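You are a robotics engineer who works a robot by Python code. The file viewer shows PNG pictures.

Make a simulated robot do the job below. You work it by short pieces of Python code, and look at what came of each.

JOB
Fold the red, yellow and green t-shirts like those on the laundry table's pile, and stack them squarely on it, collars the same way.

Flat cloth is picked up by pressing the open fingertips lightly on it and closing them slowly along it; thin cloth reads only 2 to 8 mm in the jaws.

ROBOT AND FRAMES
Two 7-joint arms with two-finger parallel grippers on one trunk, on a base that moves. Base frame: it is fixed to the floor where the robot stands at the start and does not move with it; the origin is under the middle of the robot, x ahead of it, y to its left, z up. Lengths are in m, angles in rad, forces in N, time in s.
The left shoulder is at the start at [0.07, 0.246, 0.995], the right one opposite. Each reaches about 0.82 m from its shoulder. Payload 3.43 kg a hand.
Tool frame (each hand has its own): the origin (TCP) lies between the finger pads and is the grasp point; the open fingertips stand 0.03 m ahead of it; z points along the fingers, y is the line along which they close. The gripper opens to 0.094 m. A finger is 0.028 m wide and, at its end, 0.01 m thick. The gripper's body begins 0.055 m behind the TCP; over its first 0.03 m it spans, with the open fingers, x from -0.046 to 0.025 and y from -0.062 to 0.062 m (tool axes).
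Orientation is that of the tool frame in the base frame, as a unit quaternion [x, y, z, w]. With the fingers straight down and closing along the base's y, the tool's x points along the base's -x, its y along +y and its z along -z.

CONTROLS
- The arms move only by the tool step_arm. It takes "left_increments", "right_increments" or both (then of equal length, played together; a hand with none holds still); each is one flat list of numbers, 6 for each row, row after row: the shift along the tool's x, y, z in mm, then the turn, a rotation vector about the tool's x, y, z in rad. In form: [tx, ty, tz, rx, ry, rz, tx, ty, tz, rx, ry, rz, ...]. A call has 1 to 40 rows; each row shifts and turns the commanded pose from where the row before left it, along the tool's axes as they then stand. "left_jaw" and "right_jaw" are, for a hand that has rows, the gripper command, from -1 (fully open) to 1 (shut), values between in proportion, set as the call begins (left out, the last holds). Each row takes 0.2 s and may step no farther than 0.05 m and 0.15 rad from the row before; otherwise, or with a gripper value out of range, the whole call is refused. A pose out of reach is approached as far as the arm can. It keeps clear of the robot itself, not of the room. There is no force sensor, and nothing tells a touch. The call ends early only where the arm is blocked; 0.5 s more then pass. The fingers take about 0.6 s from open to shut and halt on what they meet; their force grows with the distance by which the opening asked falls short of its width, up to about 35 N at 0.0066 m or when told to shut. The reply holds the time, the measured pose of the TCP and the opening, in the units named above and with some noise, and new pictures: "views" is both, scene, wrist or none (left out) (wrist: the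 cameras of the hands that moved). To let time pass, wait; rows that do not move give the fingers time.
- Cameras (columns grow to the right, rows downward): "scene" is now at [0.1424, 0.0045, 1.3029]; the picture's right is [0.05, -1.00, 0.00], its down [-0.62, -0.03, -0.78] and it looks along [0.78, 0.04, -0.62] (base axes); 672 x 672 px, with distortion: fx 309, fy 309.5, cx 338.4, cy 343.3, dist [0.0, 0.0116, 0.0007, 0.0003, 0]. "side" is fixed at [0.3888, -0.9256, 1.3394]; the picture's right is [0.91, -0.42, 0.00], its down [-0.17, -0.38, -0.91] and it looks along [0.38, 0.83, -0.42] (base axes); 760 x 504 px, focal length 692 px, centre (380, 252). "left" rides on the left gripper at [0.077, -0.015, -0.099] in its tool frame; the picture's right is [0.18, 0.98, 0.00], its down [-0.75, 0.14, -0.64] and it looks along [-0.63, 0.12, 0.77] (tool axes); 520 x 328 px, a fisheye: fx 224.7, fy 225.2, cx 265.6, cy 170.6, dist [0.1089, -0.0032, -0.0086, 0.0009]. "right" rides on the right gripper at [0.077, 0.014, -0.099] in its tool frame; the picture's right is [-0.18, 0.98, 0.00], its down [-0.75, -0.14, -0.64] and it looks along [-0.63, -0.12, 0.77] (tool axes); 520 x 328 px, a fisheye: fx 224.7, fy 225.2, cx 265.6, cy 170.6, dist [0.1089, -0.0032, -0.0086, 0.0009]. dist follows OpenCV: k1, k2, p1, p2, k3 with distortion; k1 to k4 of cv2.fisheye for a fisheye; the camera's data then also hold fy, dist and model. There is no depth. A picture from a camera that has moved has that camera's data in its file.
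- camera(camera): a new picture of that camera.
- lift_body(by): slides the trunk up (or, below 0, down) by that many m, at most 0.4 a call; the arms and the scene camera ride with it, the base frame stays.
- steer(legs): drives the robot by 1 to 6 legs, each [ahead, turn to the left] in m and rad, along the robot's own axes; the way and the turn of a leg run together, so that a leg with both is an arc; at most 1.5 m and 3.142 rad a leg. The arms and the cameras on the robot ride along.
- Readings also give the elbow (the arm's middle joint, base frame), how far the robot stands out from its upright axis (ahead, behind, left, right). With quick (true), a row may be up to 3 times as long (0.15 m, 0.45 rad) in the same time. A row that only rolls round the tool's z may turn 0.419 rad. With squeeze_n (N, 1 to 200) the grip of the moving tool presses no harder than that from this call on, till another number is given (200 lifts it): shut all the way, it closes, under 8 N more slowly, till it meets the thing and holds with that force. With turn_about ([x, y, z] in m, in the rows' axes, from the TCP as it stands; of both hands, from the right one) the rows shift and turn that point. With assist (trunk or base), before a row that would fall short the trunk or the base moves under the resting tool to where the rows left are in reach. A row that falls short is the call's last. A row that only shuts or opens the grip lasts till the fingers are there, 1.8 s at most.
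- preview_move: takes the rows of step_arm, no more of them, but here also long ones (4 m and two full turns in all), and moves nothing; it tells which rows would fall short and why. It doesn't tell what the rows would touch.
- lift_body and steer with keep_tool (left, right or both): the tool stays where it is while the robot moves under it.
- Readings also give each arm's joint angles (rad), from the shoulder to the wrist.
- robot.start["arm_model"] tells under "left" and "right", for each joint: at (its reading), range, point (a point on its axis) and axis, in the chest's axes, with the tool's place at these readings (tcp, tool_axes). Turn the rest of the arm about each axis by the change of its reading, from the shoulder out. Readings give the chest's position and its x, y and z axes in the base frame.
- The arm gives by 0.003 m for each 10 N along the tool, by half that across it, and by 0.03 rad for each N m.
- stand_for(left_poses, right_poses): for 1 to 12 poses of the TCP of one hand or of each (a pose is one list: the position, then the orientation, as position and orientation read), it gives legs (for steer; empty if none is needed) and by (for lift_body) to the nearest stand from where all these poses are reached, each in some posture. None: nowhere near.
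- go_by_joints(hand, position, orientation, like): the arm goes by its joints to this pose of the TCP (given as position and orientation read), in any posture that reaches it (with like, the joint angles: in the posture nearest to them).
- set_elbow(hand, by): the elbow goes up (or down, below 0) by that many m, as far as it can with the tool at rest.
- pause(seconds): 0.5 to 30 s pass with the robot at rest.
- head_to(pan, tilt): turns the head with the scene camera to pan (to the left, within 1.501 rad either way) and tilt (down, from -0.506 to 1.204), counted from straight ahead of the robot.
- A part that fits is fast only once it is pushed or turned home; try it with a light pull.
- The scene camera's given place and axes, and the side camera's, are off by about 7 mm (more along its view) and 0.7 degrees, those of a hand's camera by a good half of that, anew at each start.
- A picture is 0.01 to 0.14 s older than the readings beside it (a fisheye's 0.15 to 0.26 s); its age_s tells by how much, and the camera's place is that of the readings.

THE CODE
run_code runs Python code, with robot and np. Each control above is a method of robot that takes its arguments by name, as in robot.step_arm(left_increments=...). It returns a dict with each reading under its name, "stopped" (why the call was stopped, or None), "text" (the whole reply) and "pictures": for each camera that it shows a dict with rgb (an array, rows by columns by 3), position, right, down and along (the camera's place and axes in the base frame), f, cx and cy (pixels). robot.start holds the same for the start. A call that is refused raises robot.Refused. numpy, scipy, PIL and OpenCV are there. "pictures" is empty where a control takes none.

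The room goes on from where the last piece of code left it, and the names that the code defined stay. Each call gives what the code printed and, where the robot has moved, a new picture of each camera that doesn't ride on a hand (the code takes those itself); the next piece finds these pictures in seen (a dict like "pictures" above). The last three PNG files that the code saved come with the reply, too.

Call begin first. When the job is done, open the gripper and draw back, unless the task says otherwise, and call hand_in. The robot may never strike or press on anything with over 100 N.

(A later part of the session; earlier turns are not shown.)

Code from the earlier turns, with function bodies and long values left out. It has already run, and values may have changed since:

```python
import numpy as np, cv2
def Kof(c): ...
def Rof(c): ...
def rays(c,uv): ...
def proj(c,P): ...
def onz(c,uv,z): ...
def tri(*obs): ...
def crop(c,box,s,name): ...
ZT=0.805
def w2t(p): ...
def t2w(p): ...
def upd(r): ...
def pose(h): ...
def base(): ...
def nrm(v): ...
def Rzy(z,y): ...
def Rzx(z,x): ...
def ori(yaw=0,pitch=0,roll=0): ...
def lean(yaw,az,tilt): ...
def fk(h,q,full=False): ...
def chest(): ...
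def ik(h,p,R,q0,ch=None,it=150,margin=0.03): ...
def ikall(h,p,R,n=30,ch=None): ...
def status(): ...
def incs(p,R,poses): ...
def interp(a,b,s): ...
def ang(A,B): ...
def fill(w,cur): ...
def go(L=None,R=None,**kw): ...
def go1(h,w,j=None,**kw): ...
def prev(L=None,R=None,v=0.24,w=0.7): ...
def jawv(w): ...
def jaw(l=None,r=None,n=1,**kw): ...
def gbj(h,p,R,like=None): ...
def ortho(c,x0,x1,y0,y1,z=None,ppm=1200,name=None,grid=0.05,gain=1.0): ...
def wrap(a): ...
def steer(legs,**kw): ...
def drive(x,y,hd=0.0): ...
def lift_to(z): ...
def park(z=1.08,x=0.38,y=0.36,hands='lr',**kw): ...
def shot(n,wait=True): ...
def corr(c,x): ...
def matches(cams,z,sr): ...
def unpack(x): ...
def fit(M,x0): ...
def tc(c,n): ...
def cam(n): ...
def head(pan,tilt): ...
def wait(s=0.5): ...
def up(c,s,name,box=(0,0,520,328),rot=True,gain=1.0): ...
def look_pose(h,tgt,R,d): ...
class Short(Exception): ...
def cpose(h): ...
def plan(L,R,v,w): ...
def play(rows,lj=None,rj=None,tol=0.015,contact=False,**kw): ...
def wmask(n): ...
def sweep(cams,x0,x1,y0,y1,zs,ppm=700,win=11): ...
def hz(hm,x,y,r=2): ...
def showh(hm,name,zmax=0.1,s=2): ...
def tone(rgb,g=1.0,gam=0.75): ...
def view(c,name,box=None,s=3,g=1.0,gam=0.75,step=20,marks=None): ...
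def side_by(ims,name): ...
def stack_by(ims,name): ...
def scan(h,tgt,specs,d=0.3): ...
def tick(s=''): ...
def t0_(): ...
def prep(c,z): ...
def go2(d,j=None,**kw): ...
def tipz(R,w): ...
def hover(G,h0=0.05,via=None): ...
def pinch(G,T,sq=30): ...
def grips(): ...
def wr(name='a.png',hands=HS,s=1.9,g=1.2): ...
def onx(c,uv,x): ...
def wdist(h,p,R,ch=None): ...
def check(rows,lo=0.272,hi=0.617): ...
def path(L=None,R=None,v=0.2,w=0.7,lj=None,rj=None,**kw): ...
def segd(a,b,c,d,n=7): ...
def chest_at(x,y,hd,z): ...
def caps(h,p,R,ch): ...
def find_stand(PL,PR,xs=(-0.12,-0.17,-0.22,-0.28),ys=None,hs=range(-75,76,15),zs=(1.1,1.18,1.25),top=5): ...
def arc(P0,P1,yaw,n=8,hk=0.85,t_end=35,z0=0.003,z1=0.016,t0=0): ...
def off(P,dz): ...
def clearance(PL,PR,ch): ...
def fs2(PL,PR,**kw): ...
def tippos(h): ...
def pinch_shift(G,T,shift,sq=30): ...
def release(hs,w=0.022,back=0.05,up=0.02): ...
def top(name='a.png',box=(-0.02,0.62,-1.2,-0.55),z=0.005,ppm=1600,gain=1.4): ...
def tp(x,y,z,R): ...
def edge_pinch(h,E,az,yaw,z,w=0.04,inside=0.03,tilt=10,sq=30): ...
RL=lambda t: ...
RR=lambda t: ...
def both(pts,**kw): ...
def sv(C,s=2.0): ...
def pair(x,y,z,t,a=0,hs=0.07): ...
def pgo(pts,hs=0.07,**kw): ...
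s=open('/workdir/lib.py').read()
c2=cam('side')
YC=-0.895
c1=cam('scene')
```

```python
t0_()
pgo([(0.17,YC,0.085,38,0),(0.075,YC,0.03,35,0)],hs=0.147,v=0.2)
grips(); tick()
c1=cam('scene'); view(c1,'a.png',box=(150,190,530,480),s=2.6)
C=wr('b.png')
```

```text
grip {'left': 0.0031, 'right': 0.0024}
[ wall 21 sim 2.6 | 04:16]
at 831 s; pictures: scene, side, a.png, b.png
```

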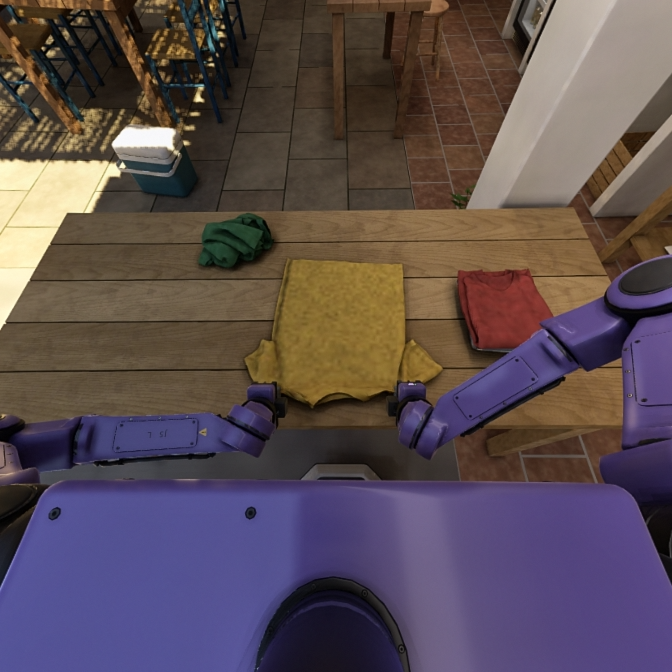

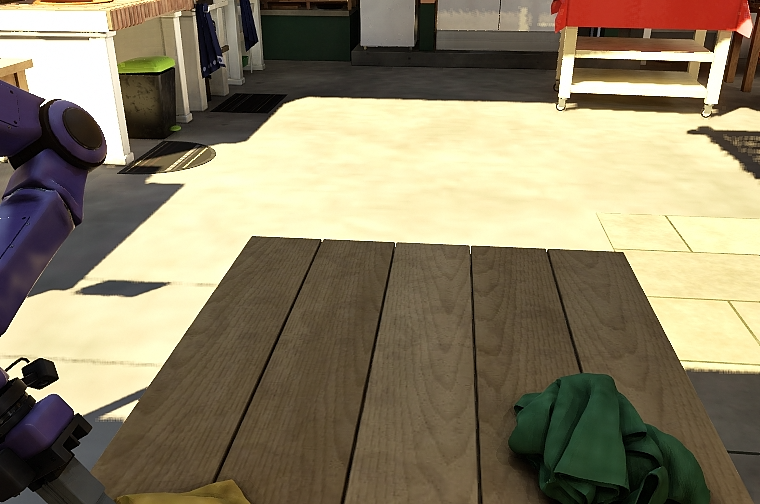

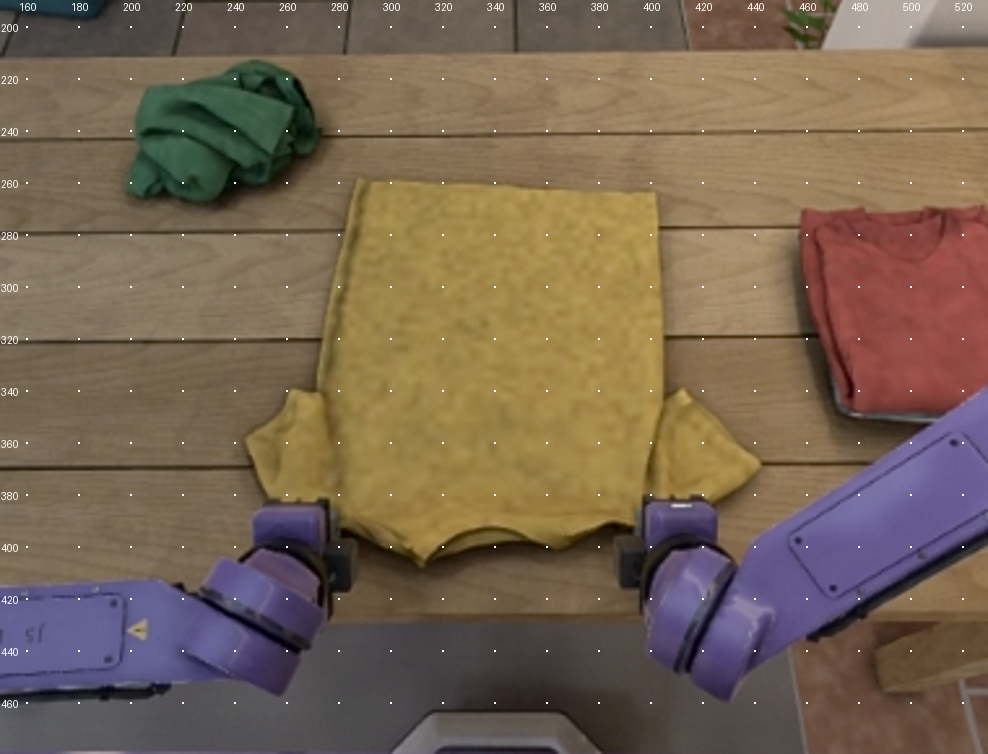

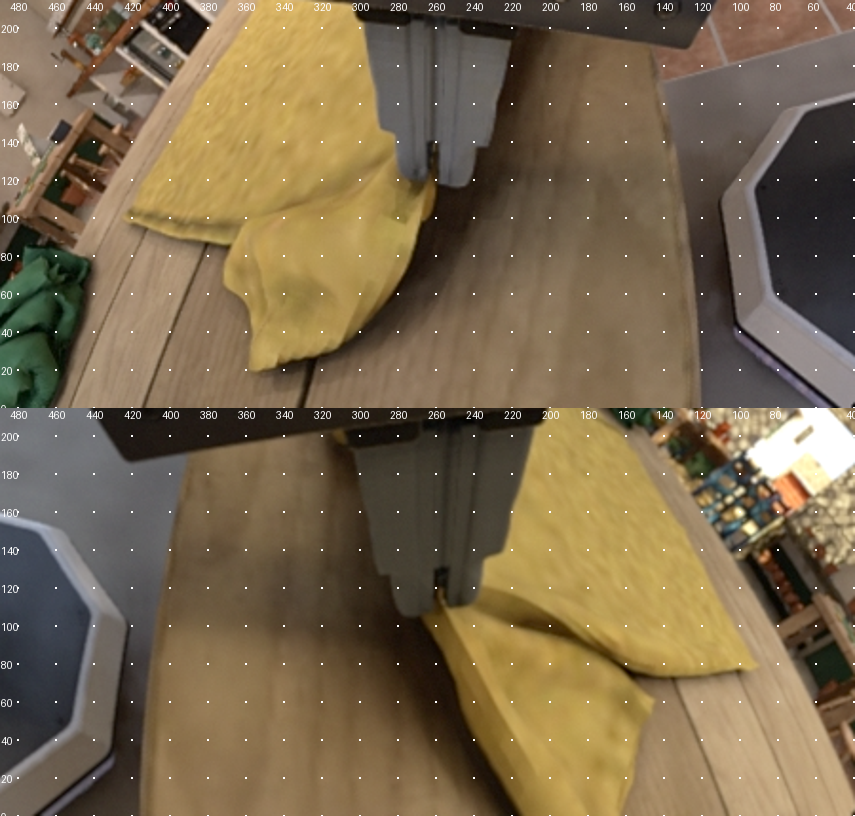

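```python
t0_()
pgo([(0.072,YC,0.02,35,0)],hs=0.149,v=0.1)
jaw(l=jawv(0.025),r=jawv(0.025),n=3)
path(L=[([0.045,YC+0.15,0.885],lean(-90,0,25))],R=[([0.045,YC-0.15,0.885],lean(90,0,25))],v=0.15)
path(L=[([0.16,YC+0.33,1.0],lean(-90,0,0))],R=[([0.16,YC-0.33,1.0],lean(90,0,0))],v=0.24)
tick()
c=top('a.png',box=(-0.03,0.6,-1.22,-0.57))
```

```text
[ wall 22 sim 5.2 | 04:16]
at 835 s; pictures: scene, side, a.png
```

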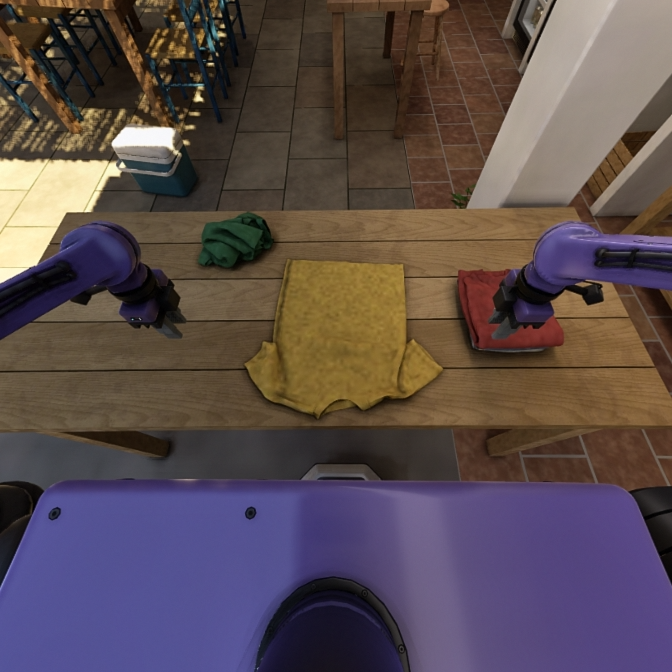

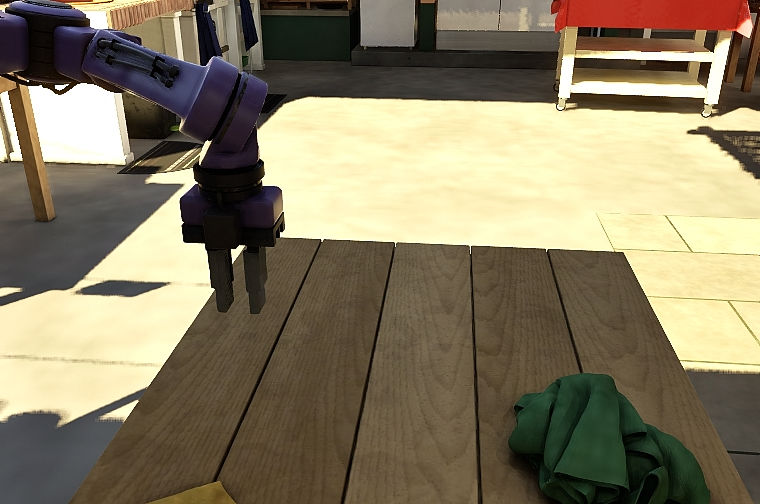

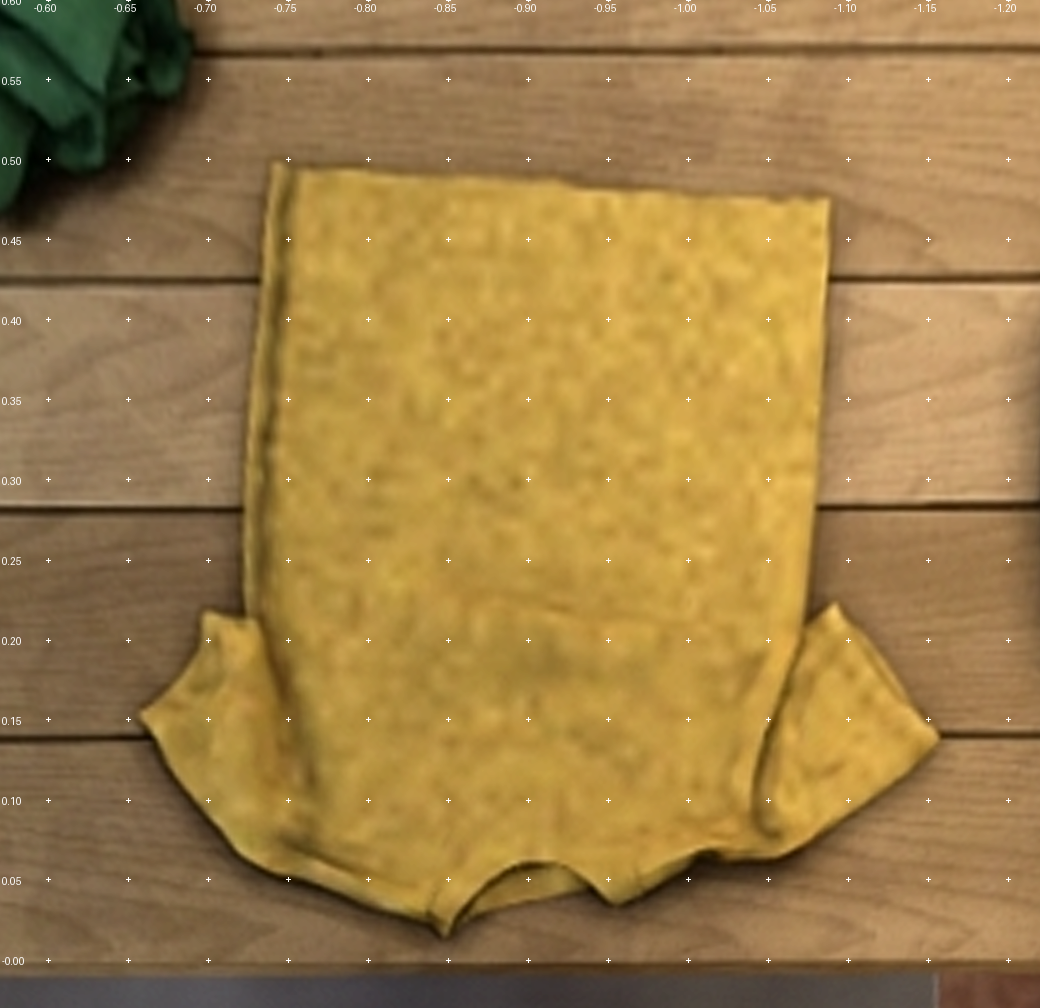

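```python
t0_()
tgt=np.array([0.05,-0.90,ZT+0.005])
Cs=scan('right',tgt,[(60,0,0)],0.2)
status()
view(Cs[0],'a.png',s=2.4)
ortho(Cs[0],-0.02,0.2,-1.08,-0.72,z=ZT+0.006,ppm=2800,name='b.png',gain=1.2)
tick()
```

```text
L [ 0.1616 -0.5635  1.0006] z [ 0.  0. -1.] y [ 1. -0.  0.] grip 0.0248 q [ 1.03  1.35  1.95  2.04 -1.18 -1.8  -0.33] elb [-0.12 -0.38  1.22]
R [ 0.0559 -0.8924  0.8925] z [-0. -0. -1.] y [-0.87  0.5   0.  ] grip 0.0246 q [ 1.91 -0.05  0.77  1.94 -1.25 -0.82  0.96] elb [ 0.08 -1.11  1.34]
base [-0.2724 -0.8996 -0.007 ] chest z 1.2597 t 838.5
[ wall 5 sim 3.0 | 04:17]
at 839 s; pictures: scene, side, a.png, b.png
```

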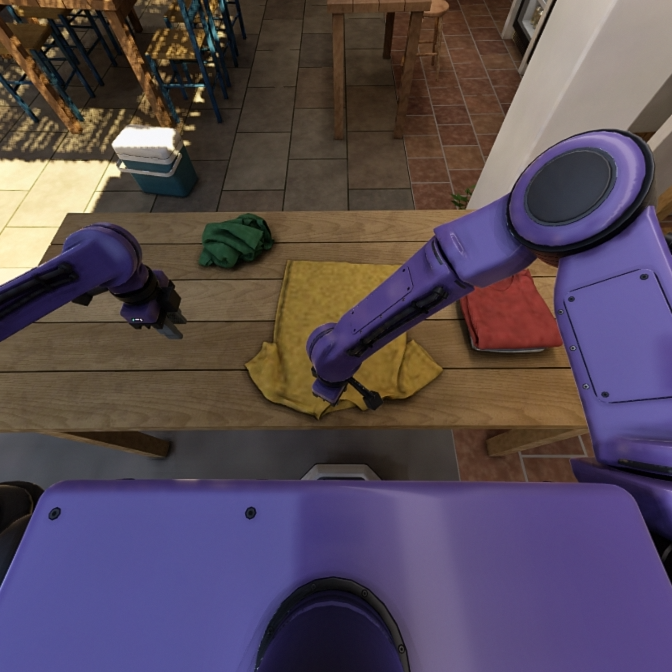

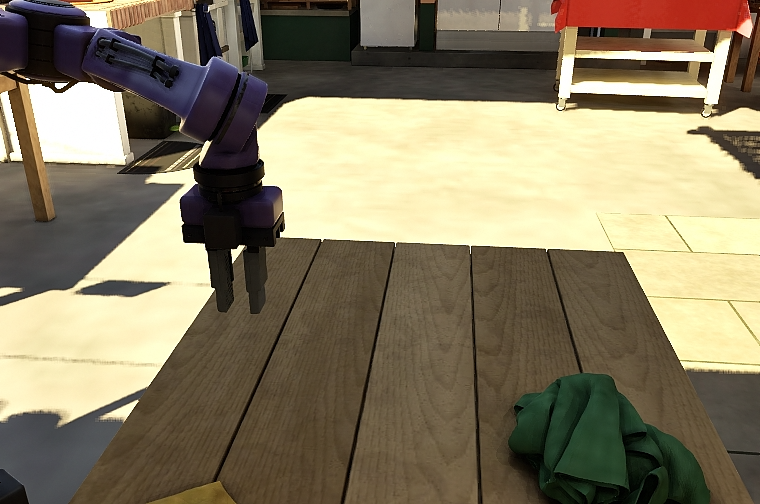

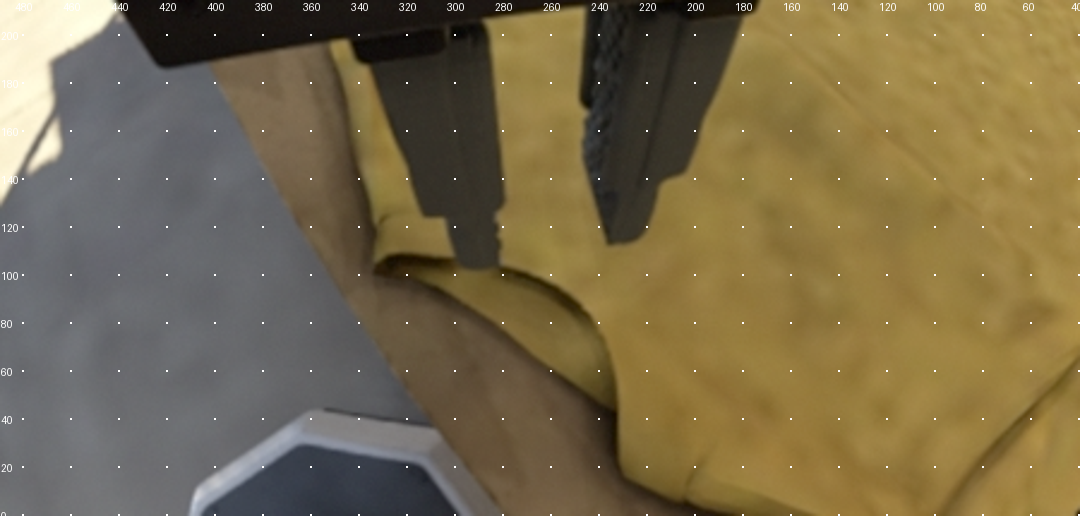

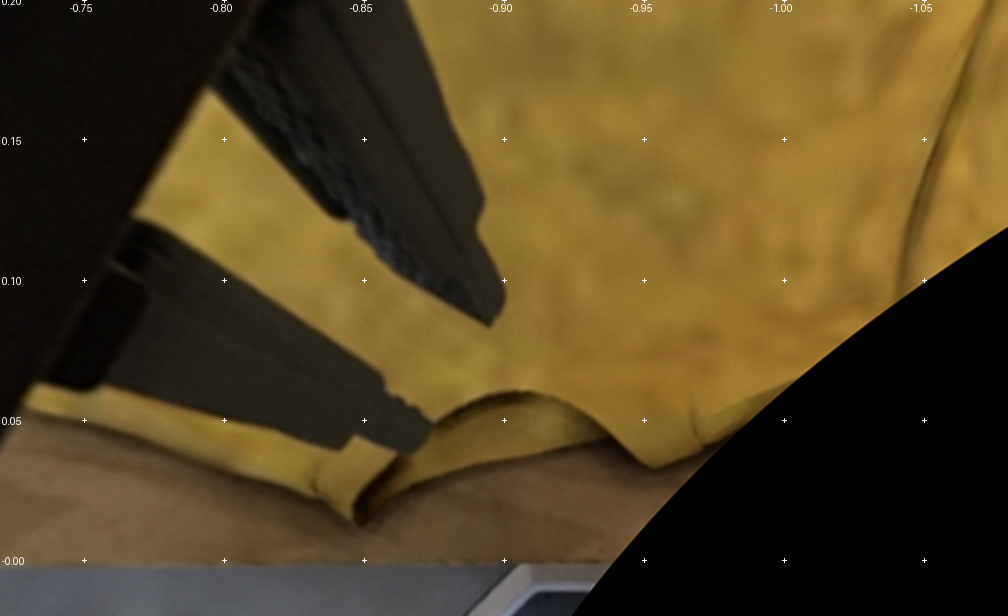

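```python
t0_()
go1('right',([0.1,-1.05,1.02],ori(60,0,0)),v=0.24)
C2=scan('right',np.array([0.36,-1.33,ZT+0.06]),[(0,0,0)],0.26)
ortho(C2[0],0.25,0.45,-1.5,-1.15,z=ZT+0.06,ppm=2800,name='b.png',gain=1.5)
view(C2[0],'a.png',s=2.4)
status();tick()
```

```text
L [ 0.1617 -0.564   1.0007] z [ 0.  0. -1.] y [ 1. -0.  0.] grip 0.0248 q [ 1.03  1.35  1.95  2.04 -1.18 -1.8  -0.33] elb [-0.12 -0.38  1.22]
R [ 0.3518 -1.3304  1.0065] z [ 0.  0. -1.] y [0. 1. 0.] grip 0.0246 q [ 1.88  0.62  0.57  0.91 -0.43 -1.36  0.37] elb [ 0.03 -1.3   1.31]
base [-0.2724 -0.8996 -0.007 ] chest z 1.2599 t 843.3
[ wall 6 sim 4.8 | 04:17]
at 843 s; pictures: scene, side, b.png, a.png
```

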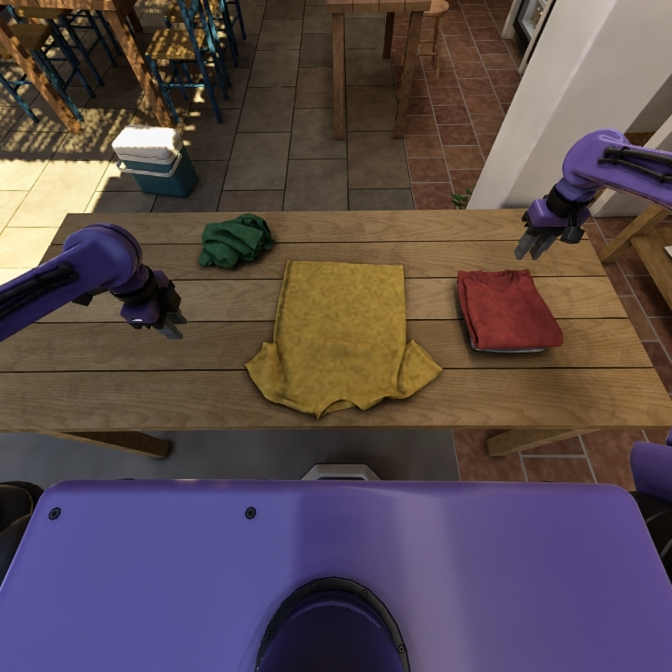

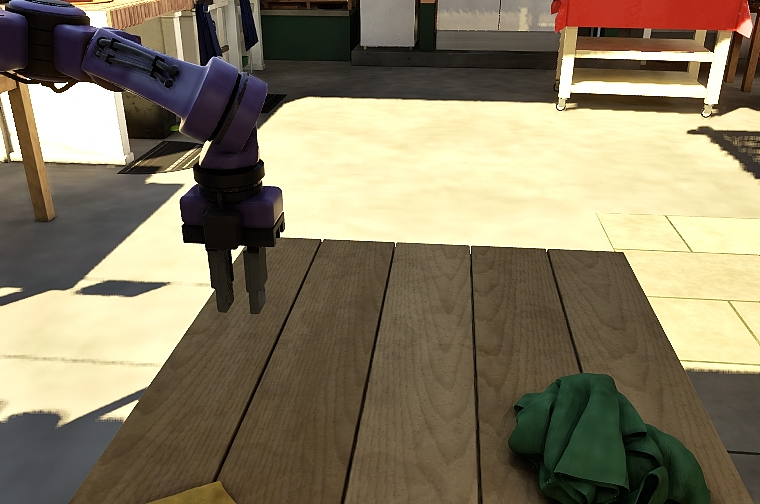

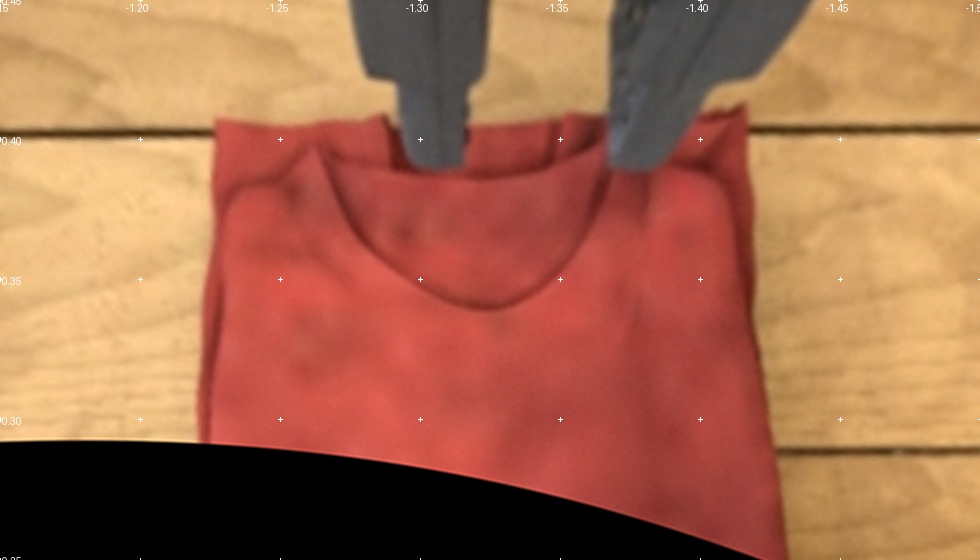

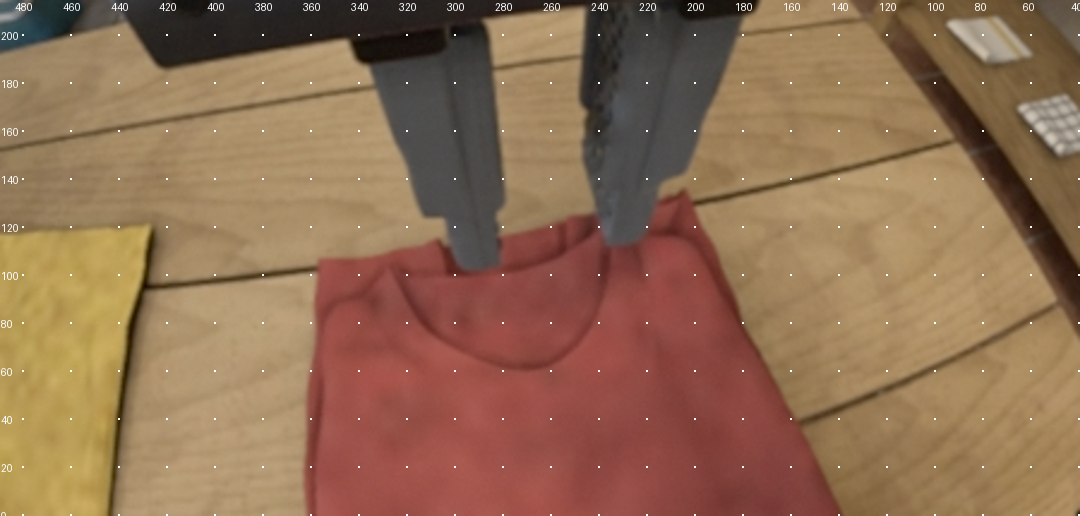

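```python
t0_()
go1('right',([0.12,-1.15,1.02],ori(0,0,0)),v=0.24)
steer([[-0.25,0]])
print(base())
import inspect
print(ori(0,20,0)[:,2], lean(0,0,20)[:,2])
tgt=np.array([0.05,-0.94,ZT+0.005])
out=[]
for yaw,t in((0,10),(0,35)):
    R=lean(yaw,0,t)
    p=np.array([0.075 if t==10 else 0.05,-0.945,0.895 if t==10 else 0.90])
    go1('right',(p,R),j=-1,v=0.24); wait(); out.append(cam('right'))
stack_by([view(c,None,s=2.4) for c in out],'a.png')
status();tick()
```

```text
[-0.5216 -0.8979 -0.008 ]
[ 0.342   0.     -0.9397] [ 0.342   0.     -0.9397]
L [-0.087  -0.5637  1.0005] z [-0.  0. -1.] y [ 1. -0. -0.] grip 0.0248 q [ 1.04  1.35  1.95  2.04 -1.18 -1.8  -0.32] elb [-0.36 -0.37  1.22]
R [ 0.0518 -0.9456  0.899 ] z [ 0.57  0.   -0.82] y [0. 1. 0.] grip 0.0941 q [ 2.   -0.32  0.29  1.56 -1.9  -0.44  2.42] elb [-0.19 -1.05  1.35]
base [-0.5216 -0.8979 -0.008 ] chest z 1.2579 t 851.5
[ wall 13 sim 8.2 | 04:18]
at 852 s; pictures: scene, side, a.png
```

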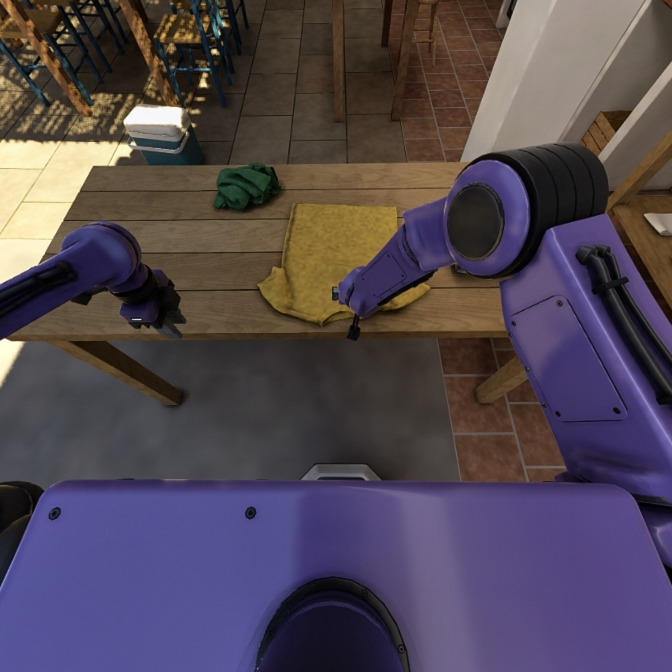

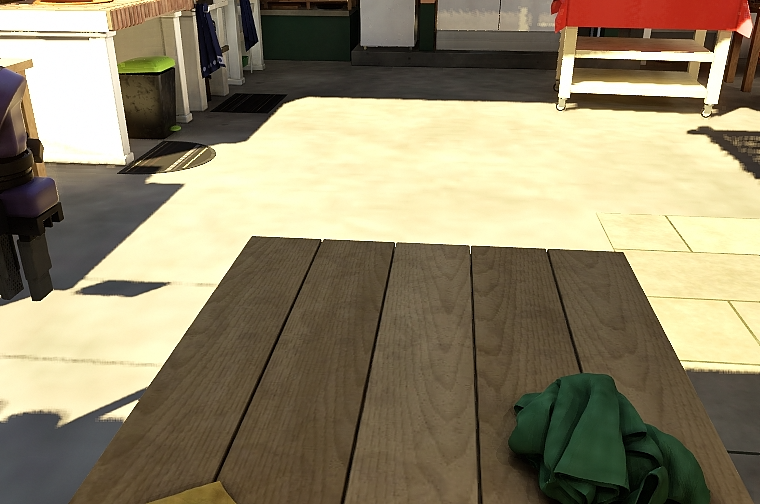

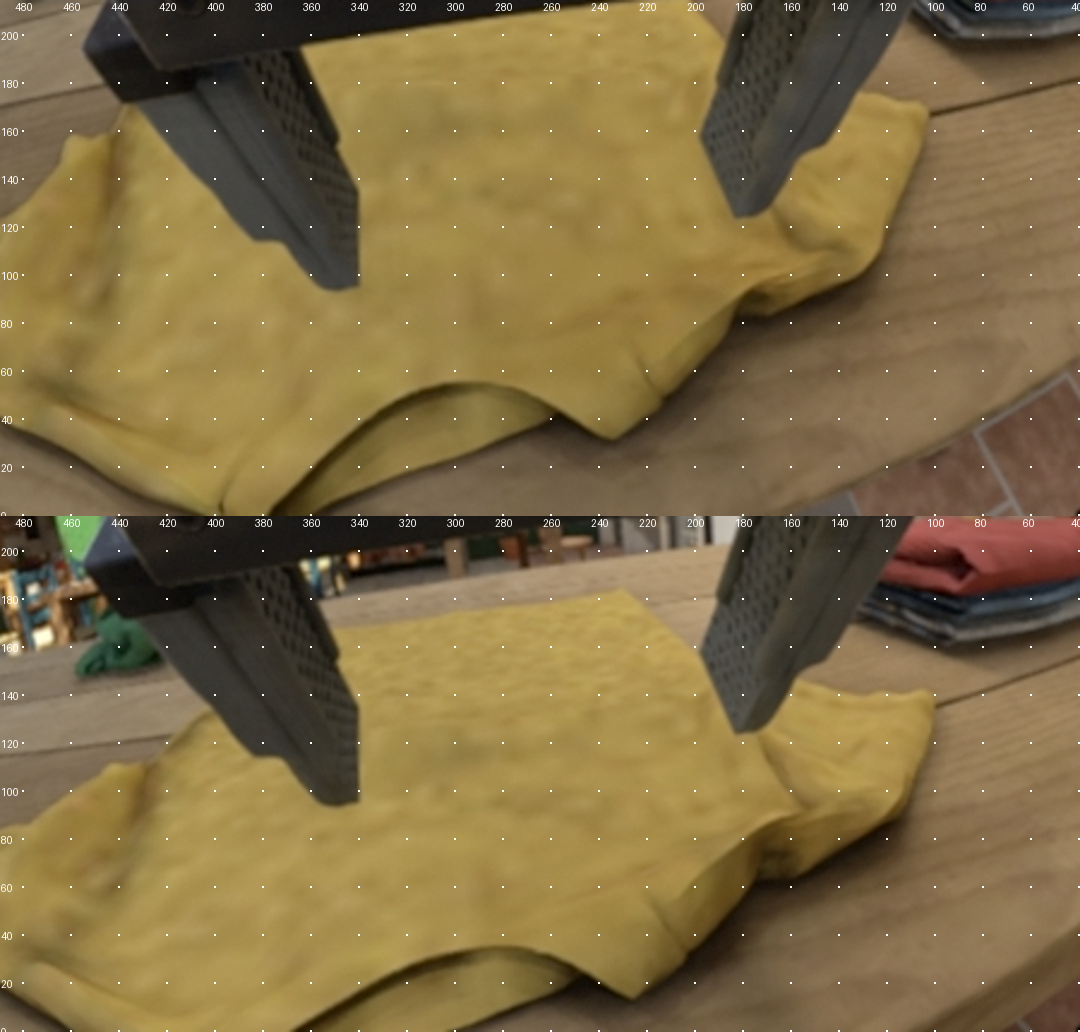

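```python
t0_()
go1('right',([0.0,-1.1,1.0],ori(60,0,0)),v=0.24)
steer([[0.17,0]]); print(base())
c1=edge_pinch('right',(0.036,-0.962),0,90,0.0005,w=0.04,inside=0.026,tilt=0)
p=tippos('right'); print(p)
go1('right',tp(p[0]-0.012,p[1]-0.008,0.05,lean(90,0,0)),v=0.12)
c=cam('scene'); view(c,'a.png',box=(260,320,420,420),s=6)
wr('b.png',hands=('right',),s=2.4)
tick()
```

```text
[-0.3514 -0.9038 -0.008 ]
grip {'left': 0.0248, 'right': 0.0031}
[ 0.0377 -0.9623  0.8021]
[ wall 47 sim 10.5 | 04:20]
at 862 s; pictures: scene, side, a.png, b.png
```

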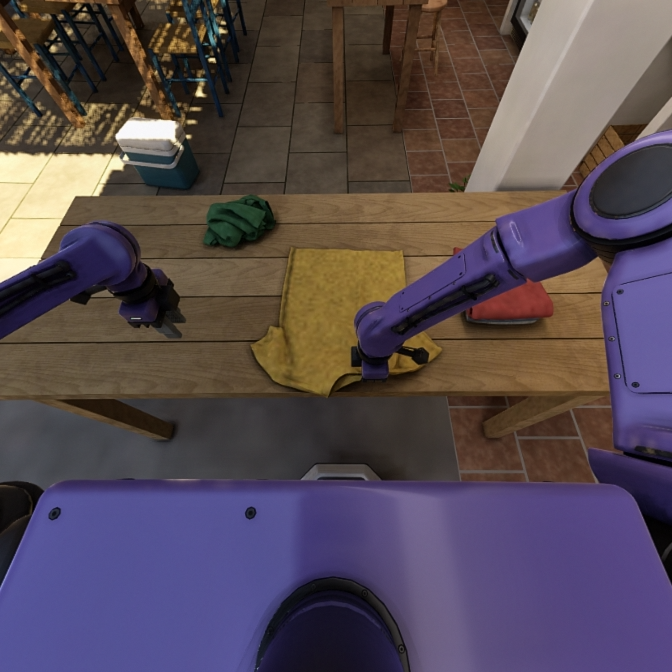

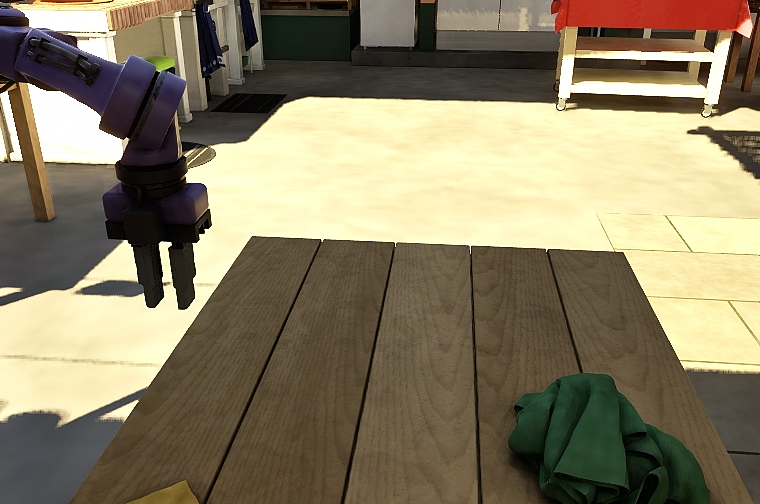

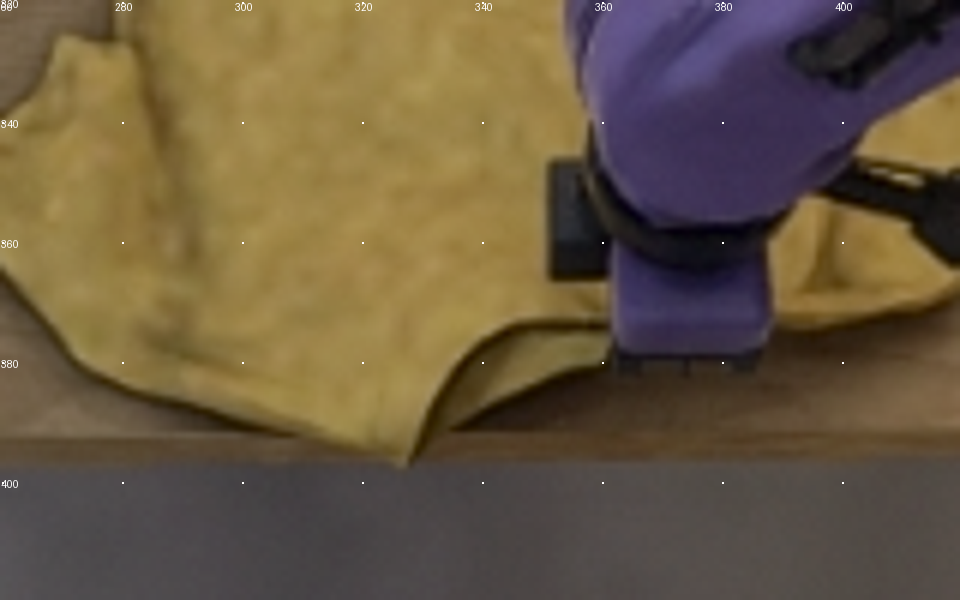

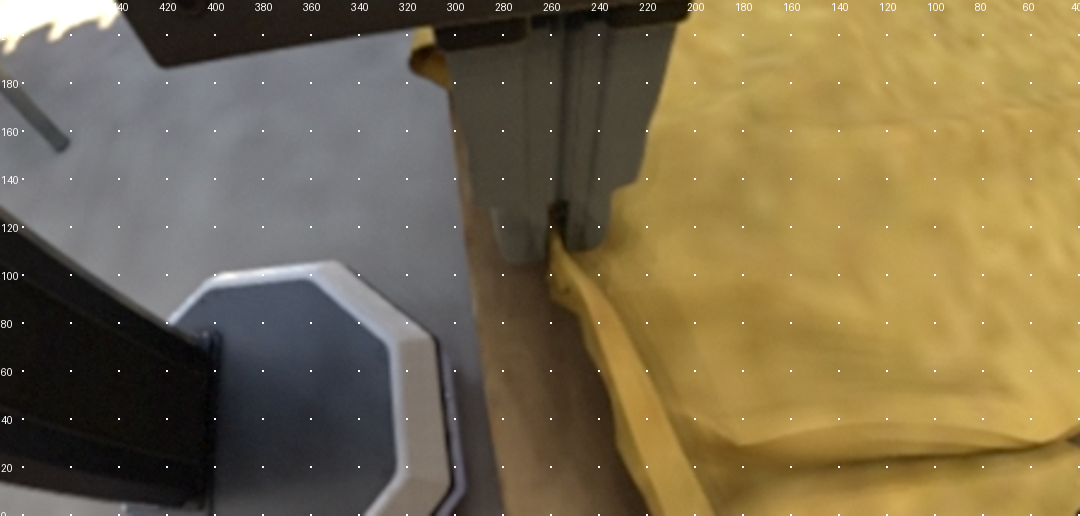

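```python
t0_()
R=lean(-40,-30,10)
go1('left',([0.02,-0.72,0.95],R),j=-1,v=0.24)
go1('left',([0.025,-0.835,0.91],R),v=0.15); wait()
c=cam('left'); view(c,'a.png',s=2.4)
status();tick()
```

```text
L [ 0.0246 -0.8353  0.9098] z [ 0.15 -0.09 -0.98] y [0.64 0.77 0.03] grip 0.0936 q [ 0.92  0.69  1.7   2.11 -1.74 -1.75  1.25] elb [-0.09 -0.49  1.11]
R [ 0.0236 -0.9717  0.8755] z [-0.01 -0.01 -1.  ] y [-1.   -0.    0.01] grip 0.003 q [ 1.9   0.15  0.64  1.93 -1.3  -0.76  0.2 ] elb [-0.   -1.17  1.33]
base [-0.3516 -0.9037 -0.008 ] chest z 1.2599 t 866.3
[ wall 30 sim 4.3 | 04:21]
at 866 s; pictures: scene, side, a.png
```

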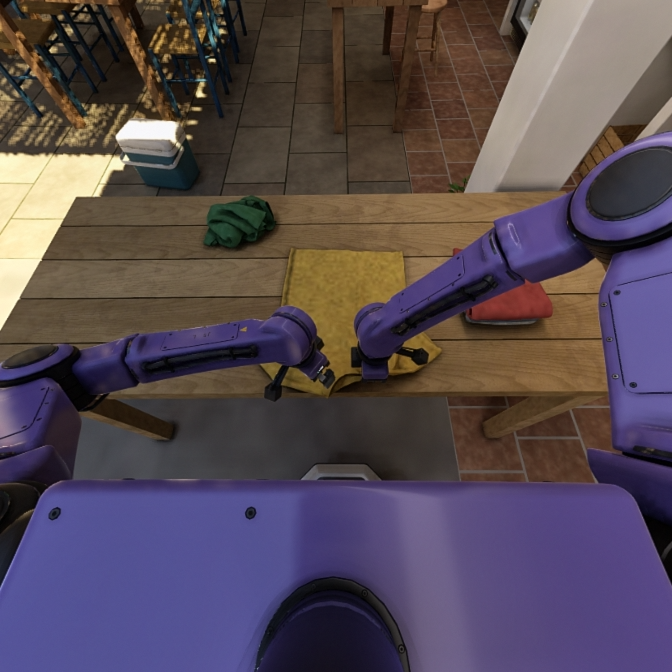

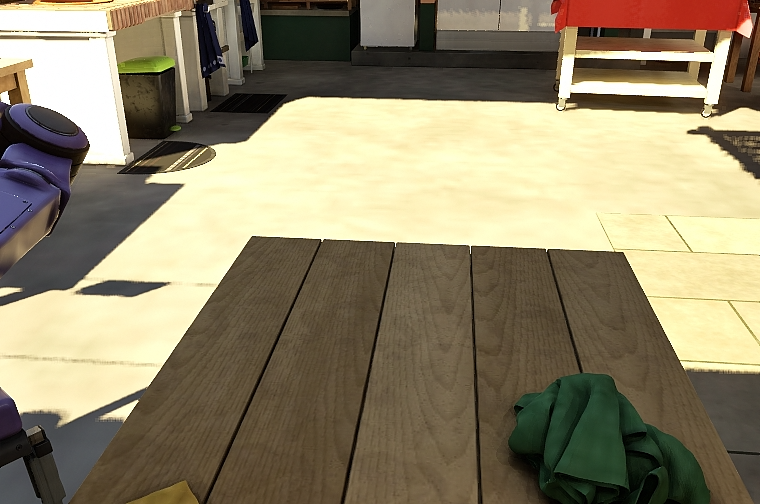

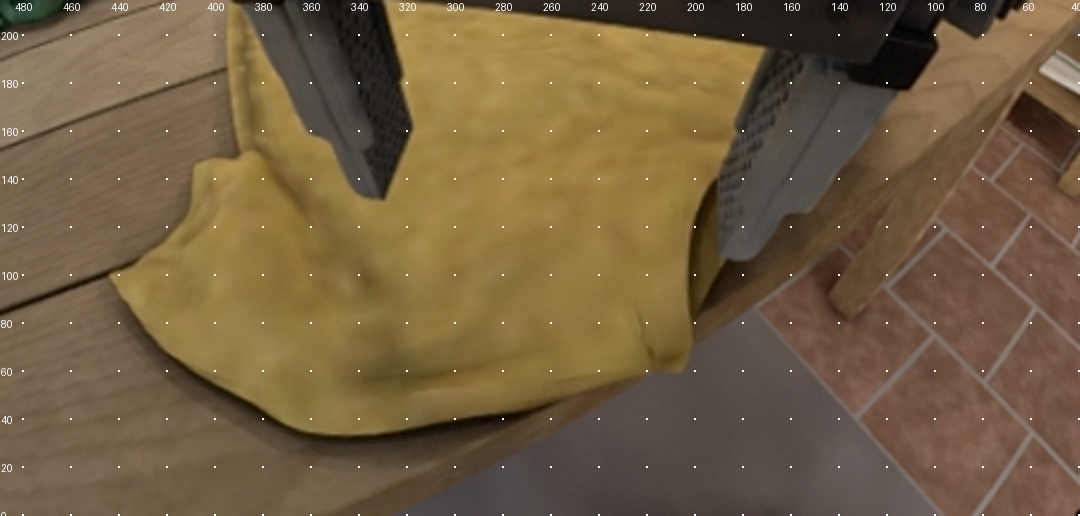

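```python
t0_()
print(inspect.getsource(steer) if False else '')
go1('left',([-0.02,-0.75,0.95],lean(-20,-20,15)),v=0.24)
r=upd(robot.steer(legs=[[-0.17,0]],keep_tool='right')); status()
R=lean(-15,-15,20)
go1('left',([-0.07,-0.86,0.885],R),v=0.2); wait()
c=cam('left'); view(c,'a.png',box=(120,40,420,215),s=3.5)
status();tick()
```

```text
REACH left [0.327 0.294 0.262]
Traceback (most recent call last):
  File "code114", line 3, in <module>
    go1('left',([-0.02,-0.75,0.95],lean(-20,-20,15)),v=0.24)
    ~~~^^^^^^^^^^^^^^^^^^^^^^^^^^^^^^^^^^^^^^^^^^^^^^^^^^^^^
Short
at 866 s; pictures: none, as the robot has not moved
```

```python
t0_()
go1('left',([0.025,-0.80,0.94],pose('left')[1]),v=0.24)
r=upd(robot.steer(legs=[[-0.17,0]],keep_tool='both')); status()
R=lean(-15,-15,20)
go1('left',([-0.07,-0.80,0.91],R),v=0.2)
go1('left',([-0.07,-0.87,0.885],R),v=0.2); wait()
c=cam('left'); view(c,'a.png',box=(120,40,420,215),s=3.5)
status();tick()
```

```text
L [ 0.0263 -0.7997  0.9402] z [ 0.15 -0.09 -0.99] y [0.64 0.77 0.03] grip 0.0936 q [ 1.08  0.56  1.84  1.56 -1.54 -1.68  0.77] elb [-0.22 -0.52  1.14]
R [ 0.0248 -0.9706  0.8761] z [-0. -0. -1.] y [-1. -0.  0.] grip 0.003 q [ 1.65  0.14  0.82  1.22 -0.89 -1.08 -0.37] elb [-0.16 -1.16  1.26]
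base [-0.5225 -0.9002 -0.002 ] chest z 1.2595 t 871.4
L [-0.0706 -0.8696  0.8849] z [ 0.33 -0.08 -0.94] y [0.26 0.96 0.  ] grip 0.0936 q [ 0.89  0.51  1.71  1.84 -2.01 -1.63  1.57] elb [-0.24 -0.54  1.1 ]
R [ 0.0245 -0.9704  0.8764] z [-0. -0. -1.] y [-1. -0.  0.] grip 0.003 q [ 1.64  0.14  0.82  1.22 -0.89 -1.08 -0.37] elb [-0.17 -1.17  1.26]
base [-0.5225 -0.9002 -0.002 ] chest z 1.2598 t 874.6
[ wall 56 sim 8.3 | 04:22]
at 875 s; pictures: scene, side, a.png
```

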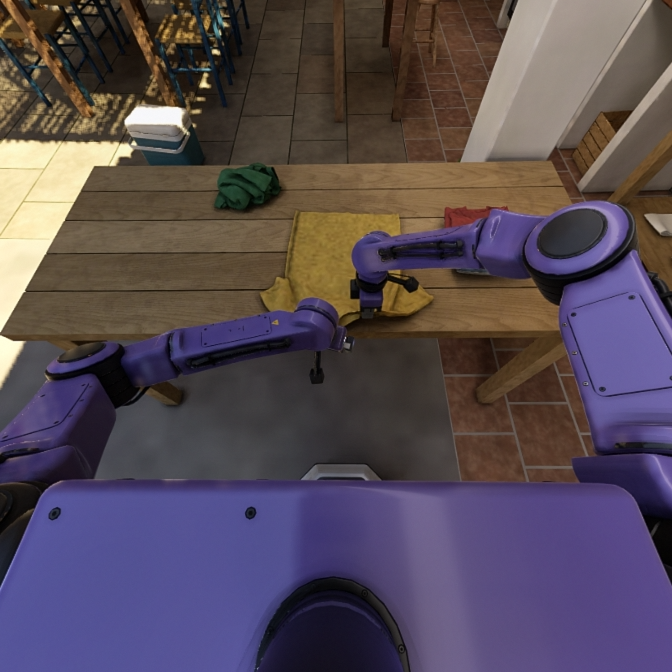

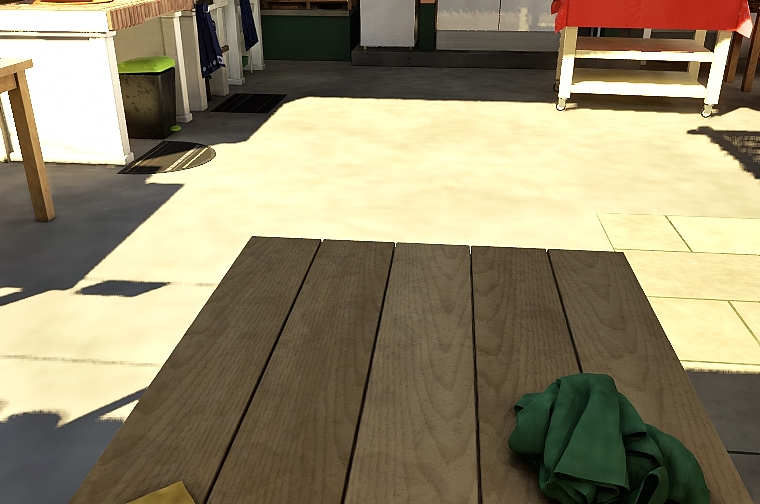

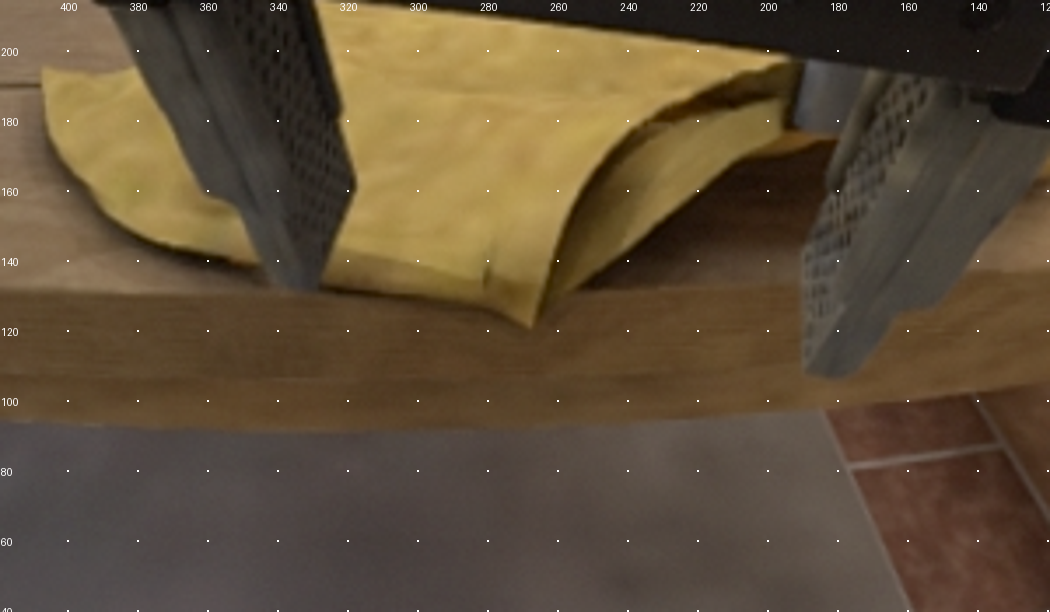

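```python
t0_()
go1('right',tp(0.045,-0.97,0.085,lean(90,0,0)),v=0.12)
out=[]
for p,R in (([-0.04,-0.885,0.90],lean(-10,-10,15)),([-0.045,-0.89,0.93],lean(-10,-10,0))):
    go1('left',(p,R),v=0.15); wait(); out.append(cam('left'))
stack_by([view(c,None,box=(120,60,420,215),s=3.5) for c in out],'a.png')
status();tick()
```

```text
L [-0.0447 -0.889   0.9288] z [ 0. -0. -1.] y [ 0.17  0.99 -0.  ] grip 0.0936 q [ 1.04  0.31  1.8   1.54 -1.44 -1.96  1.63] elb [-0.2  -0.59  1.12]
R [ 0.0463 -0.9686  0.9138] z [-0. -0. -1.] y [-1. -0.  0.] grip 0.003 q [ 1.7   0.14  0.84  1.18 -0.8  -1.17 -0.4 ] elb [-0.16 -1.16  1.28]
base [-0.5225 -0.9002 -0.002 ] chest z 1.2608 t 878.6
[ wall 28 sim 4.0 | 04:23]
at 879 s; pictures: scene, side, a.png
```

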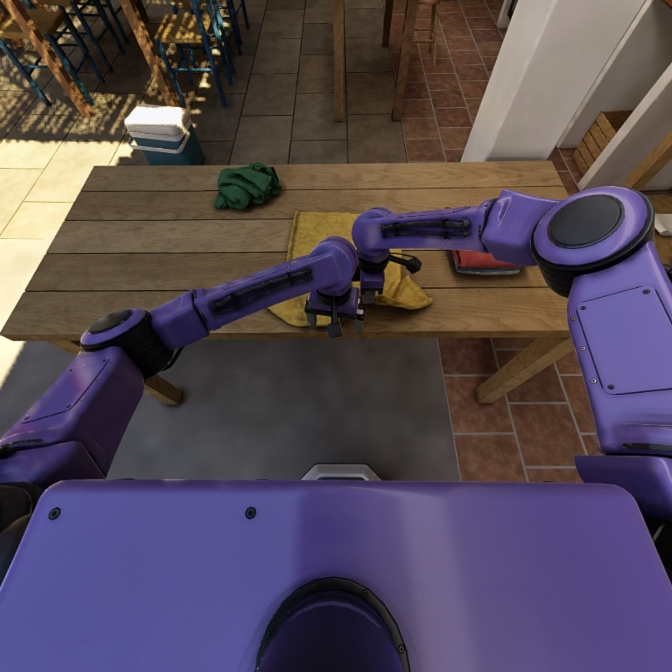

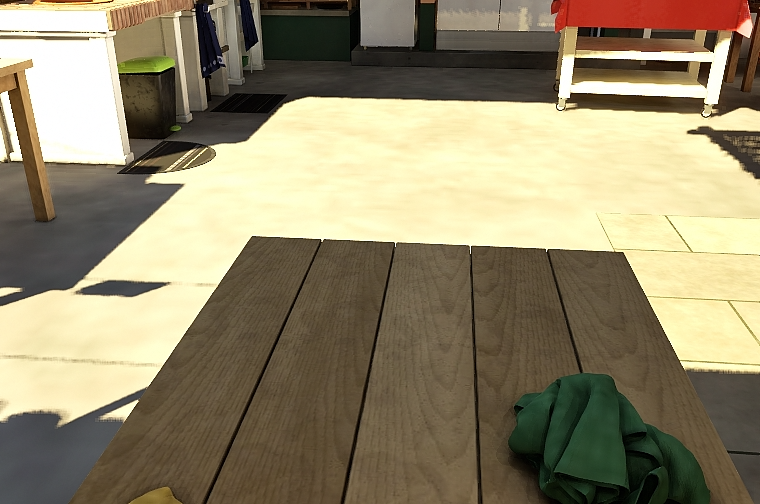

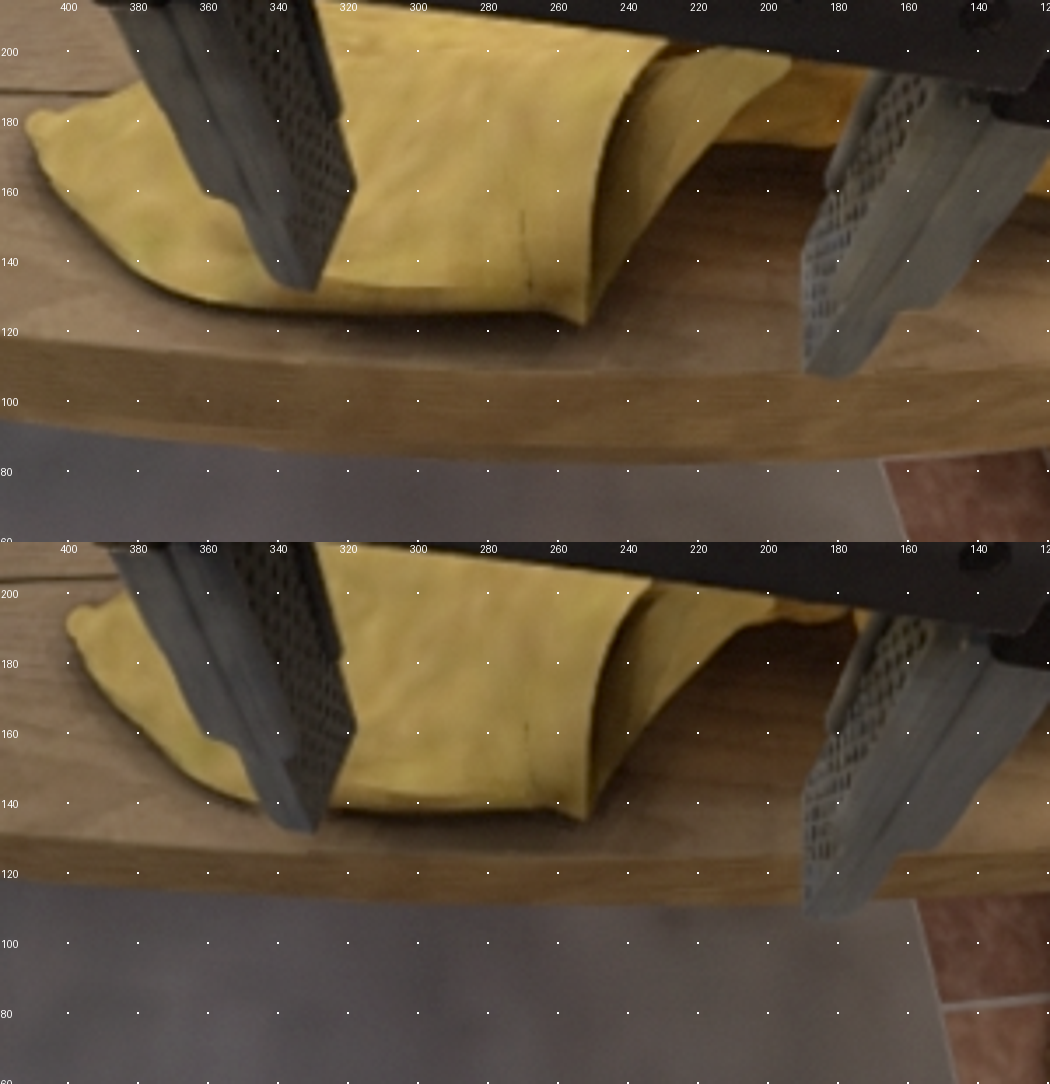

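```python
t0_()
out=[]
go1('left',([-0.08,-0.87,0.92],lean(-10,-10,10)),v=0.15)
for p,R in (([-0.04,-0.895,0.905],lean(-10,-10,40)),):
    go1('left',(p,R),v=0.15); wait(); out.append(cam('left'))
stack_by([view(c,None,box=(140,40,380,215),s=4.5) for c in out],'a.png')
status();tick()
```

```text
L [-0.0405 -0.8936  0.9056] z [ 0.63 -0.11 -0.77] y [0.17 0.98 0.01] grip 0.0936 q [ 0.88  0.47  1.64  1.87 -2.44 -1.57  1.8 ] elb [-0.24 -0.55  1.09]
R [ 0.0463 -0.9686  0.9139] z [-0. -0. -1.] y [-1. -0.  0.] grip 0.003 q [ 1.7   0.14  0.84  1.18 -0.8  -1.17 -0.4 ] elb [-0.17 -1.17  1.28]
base [-0.5225 -0.9002 -0.002 ] chest z 1.2585 t 881.6
[ wall 19 sim 3.0 | 04:23]
at 882 s; pictures: scene, side, a.png
```

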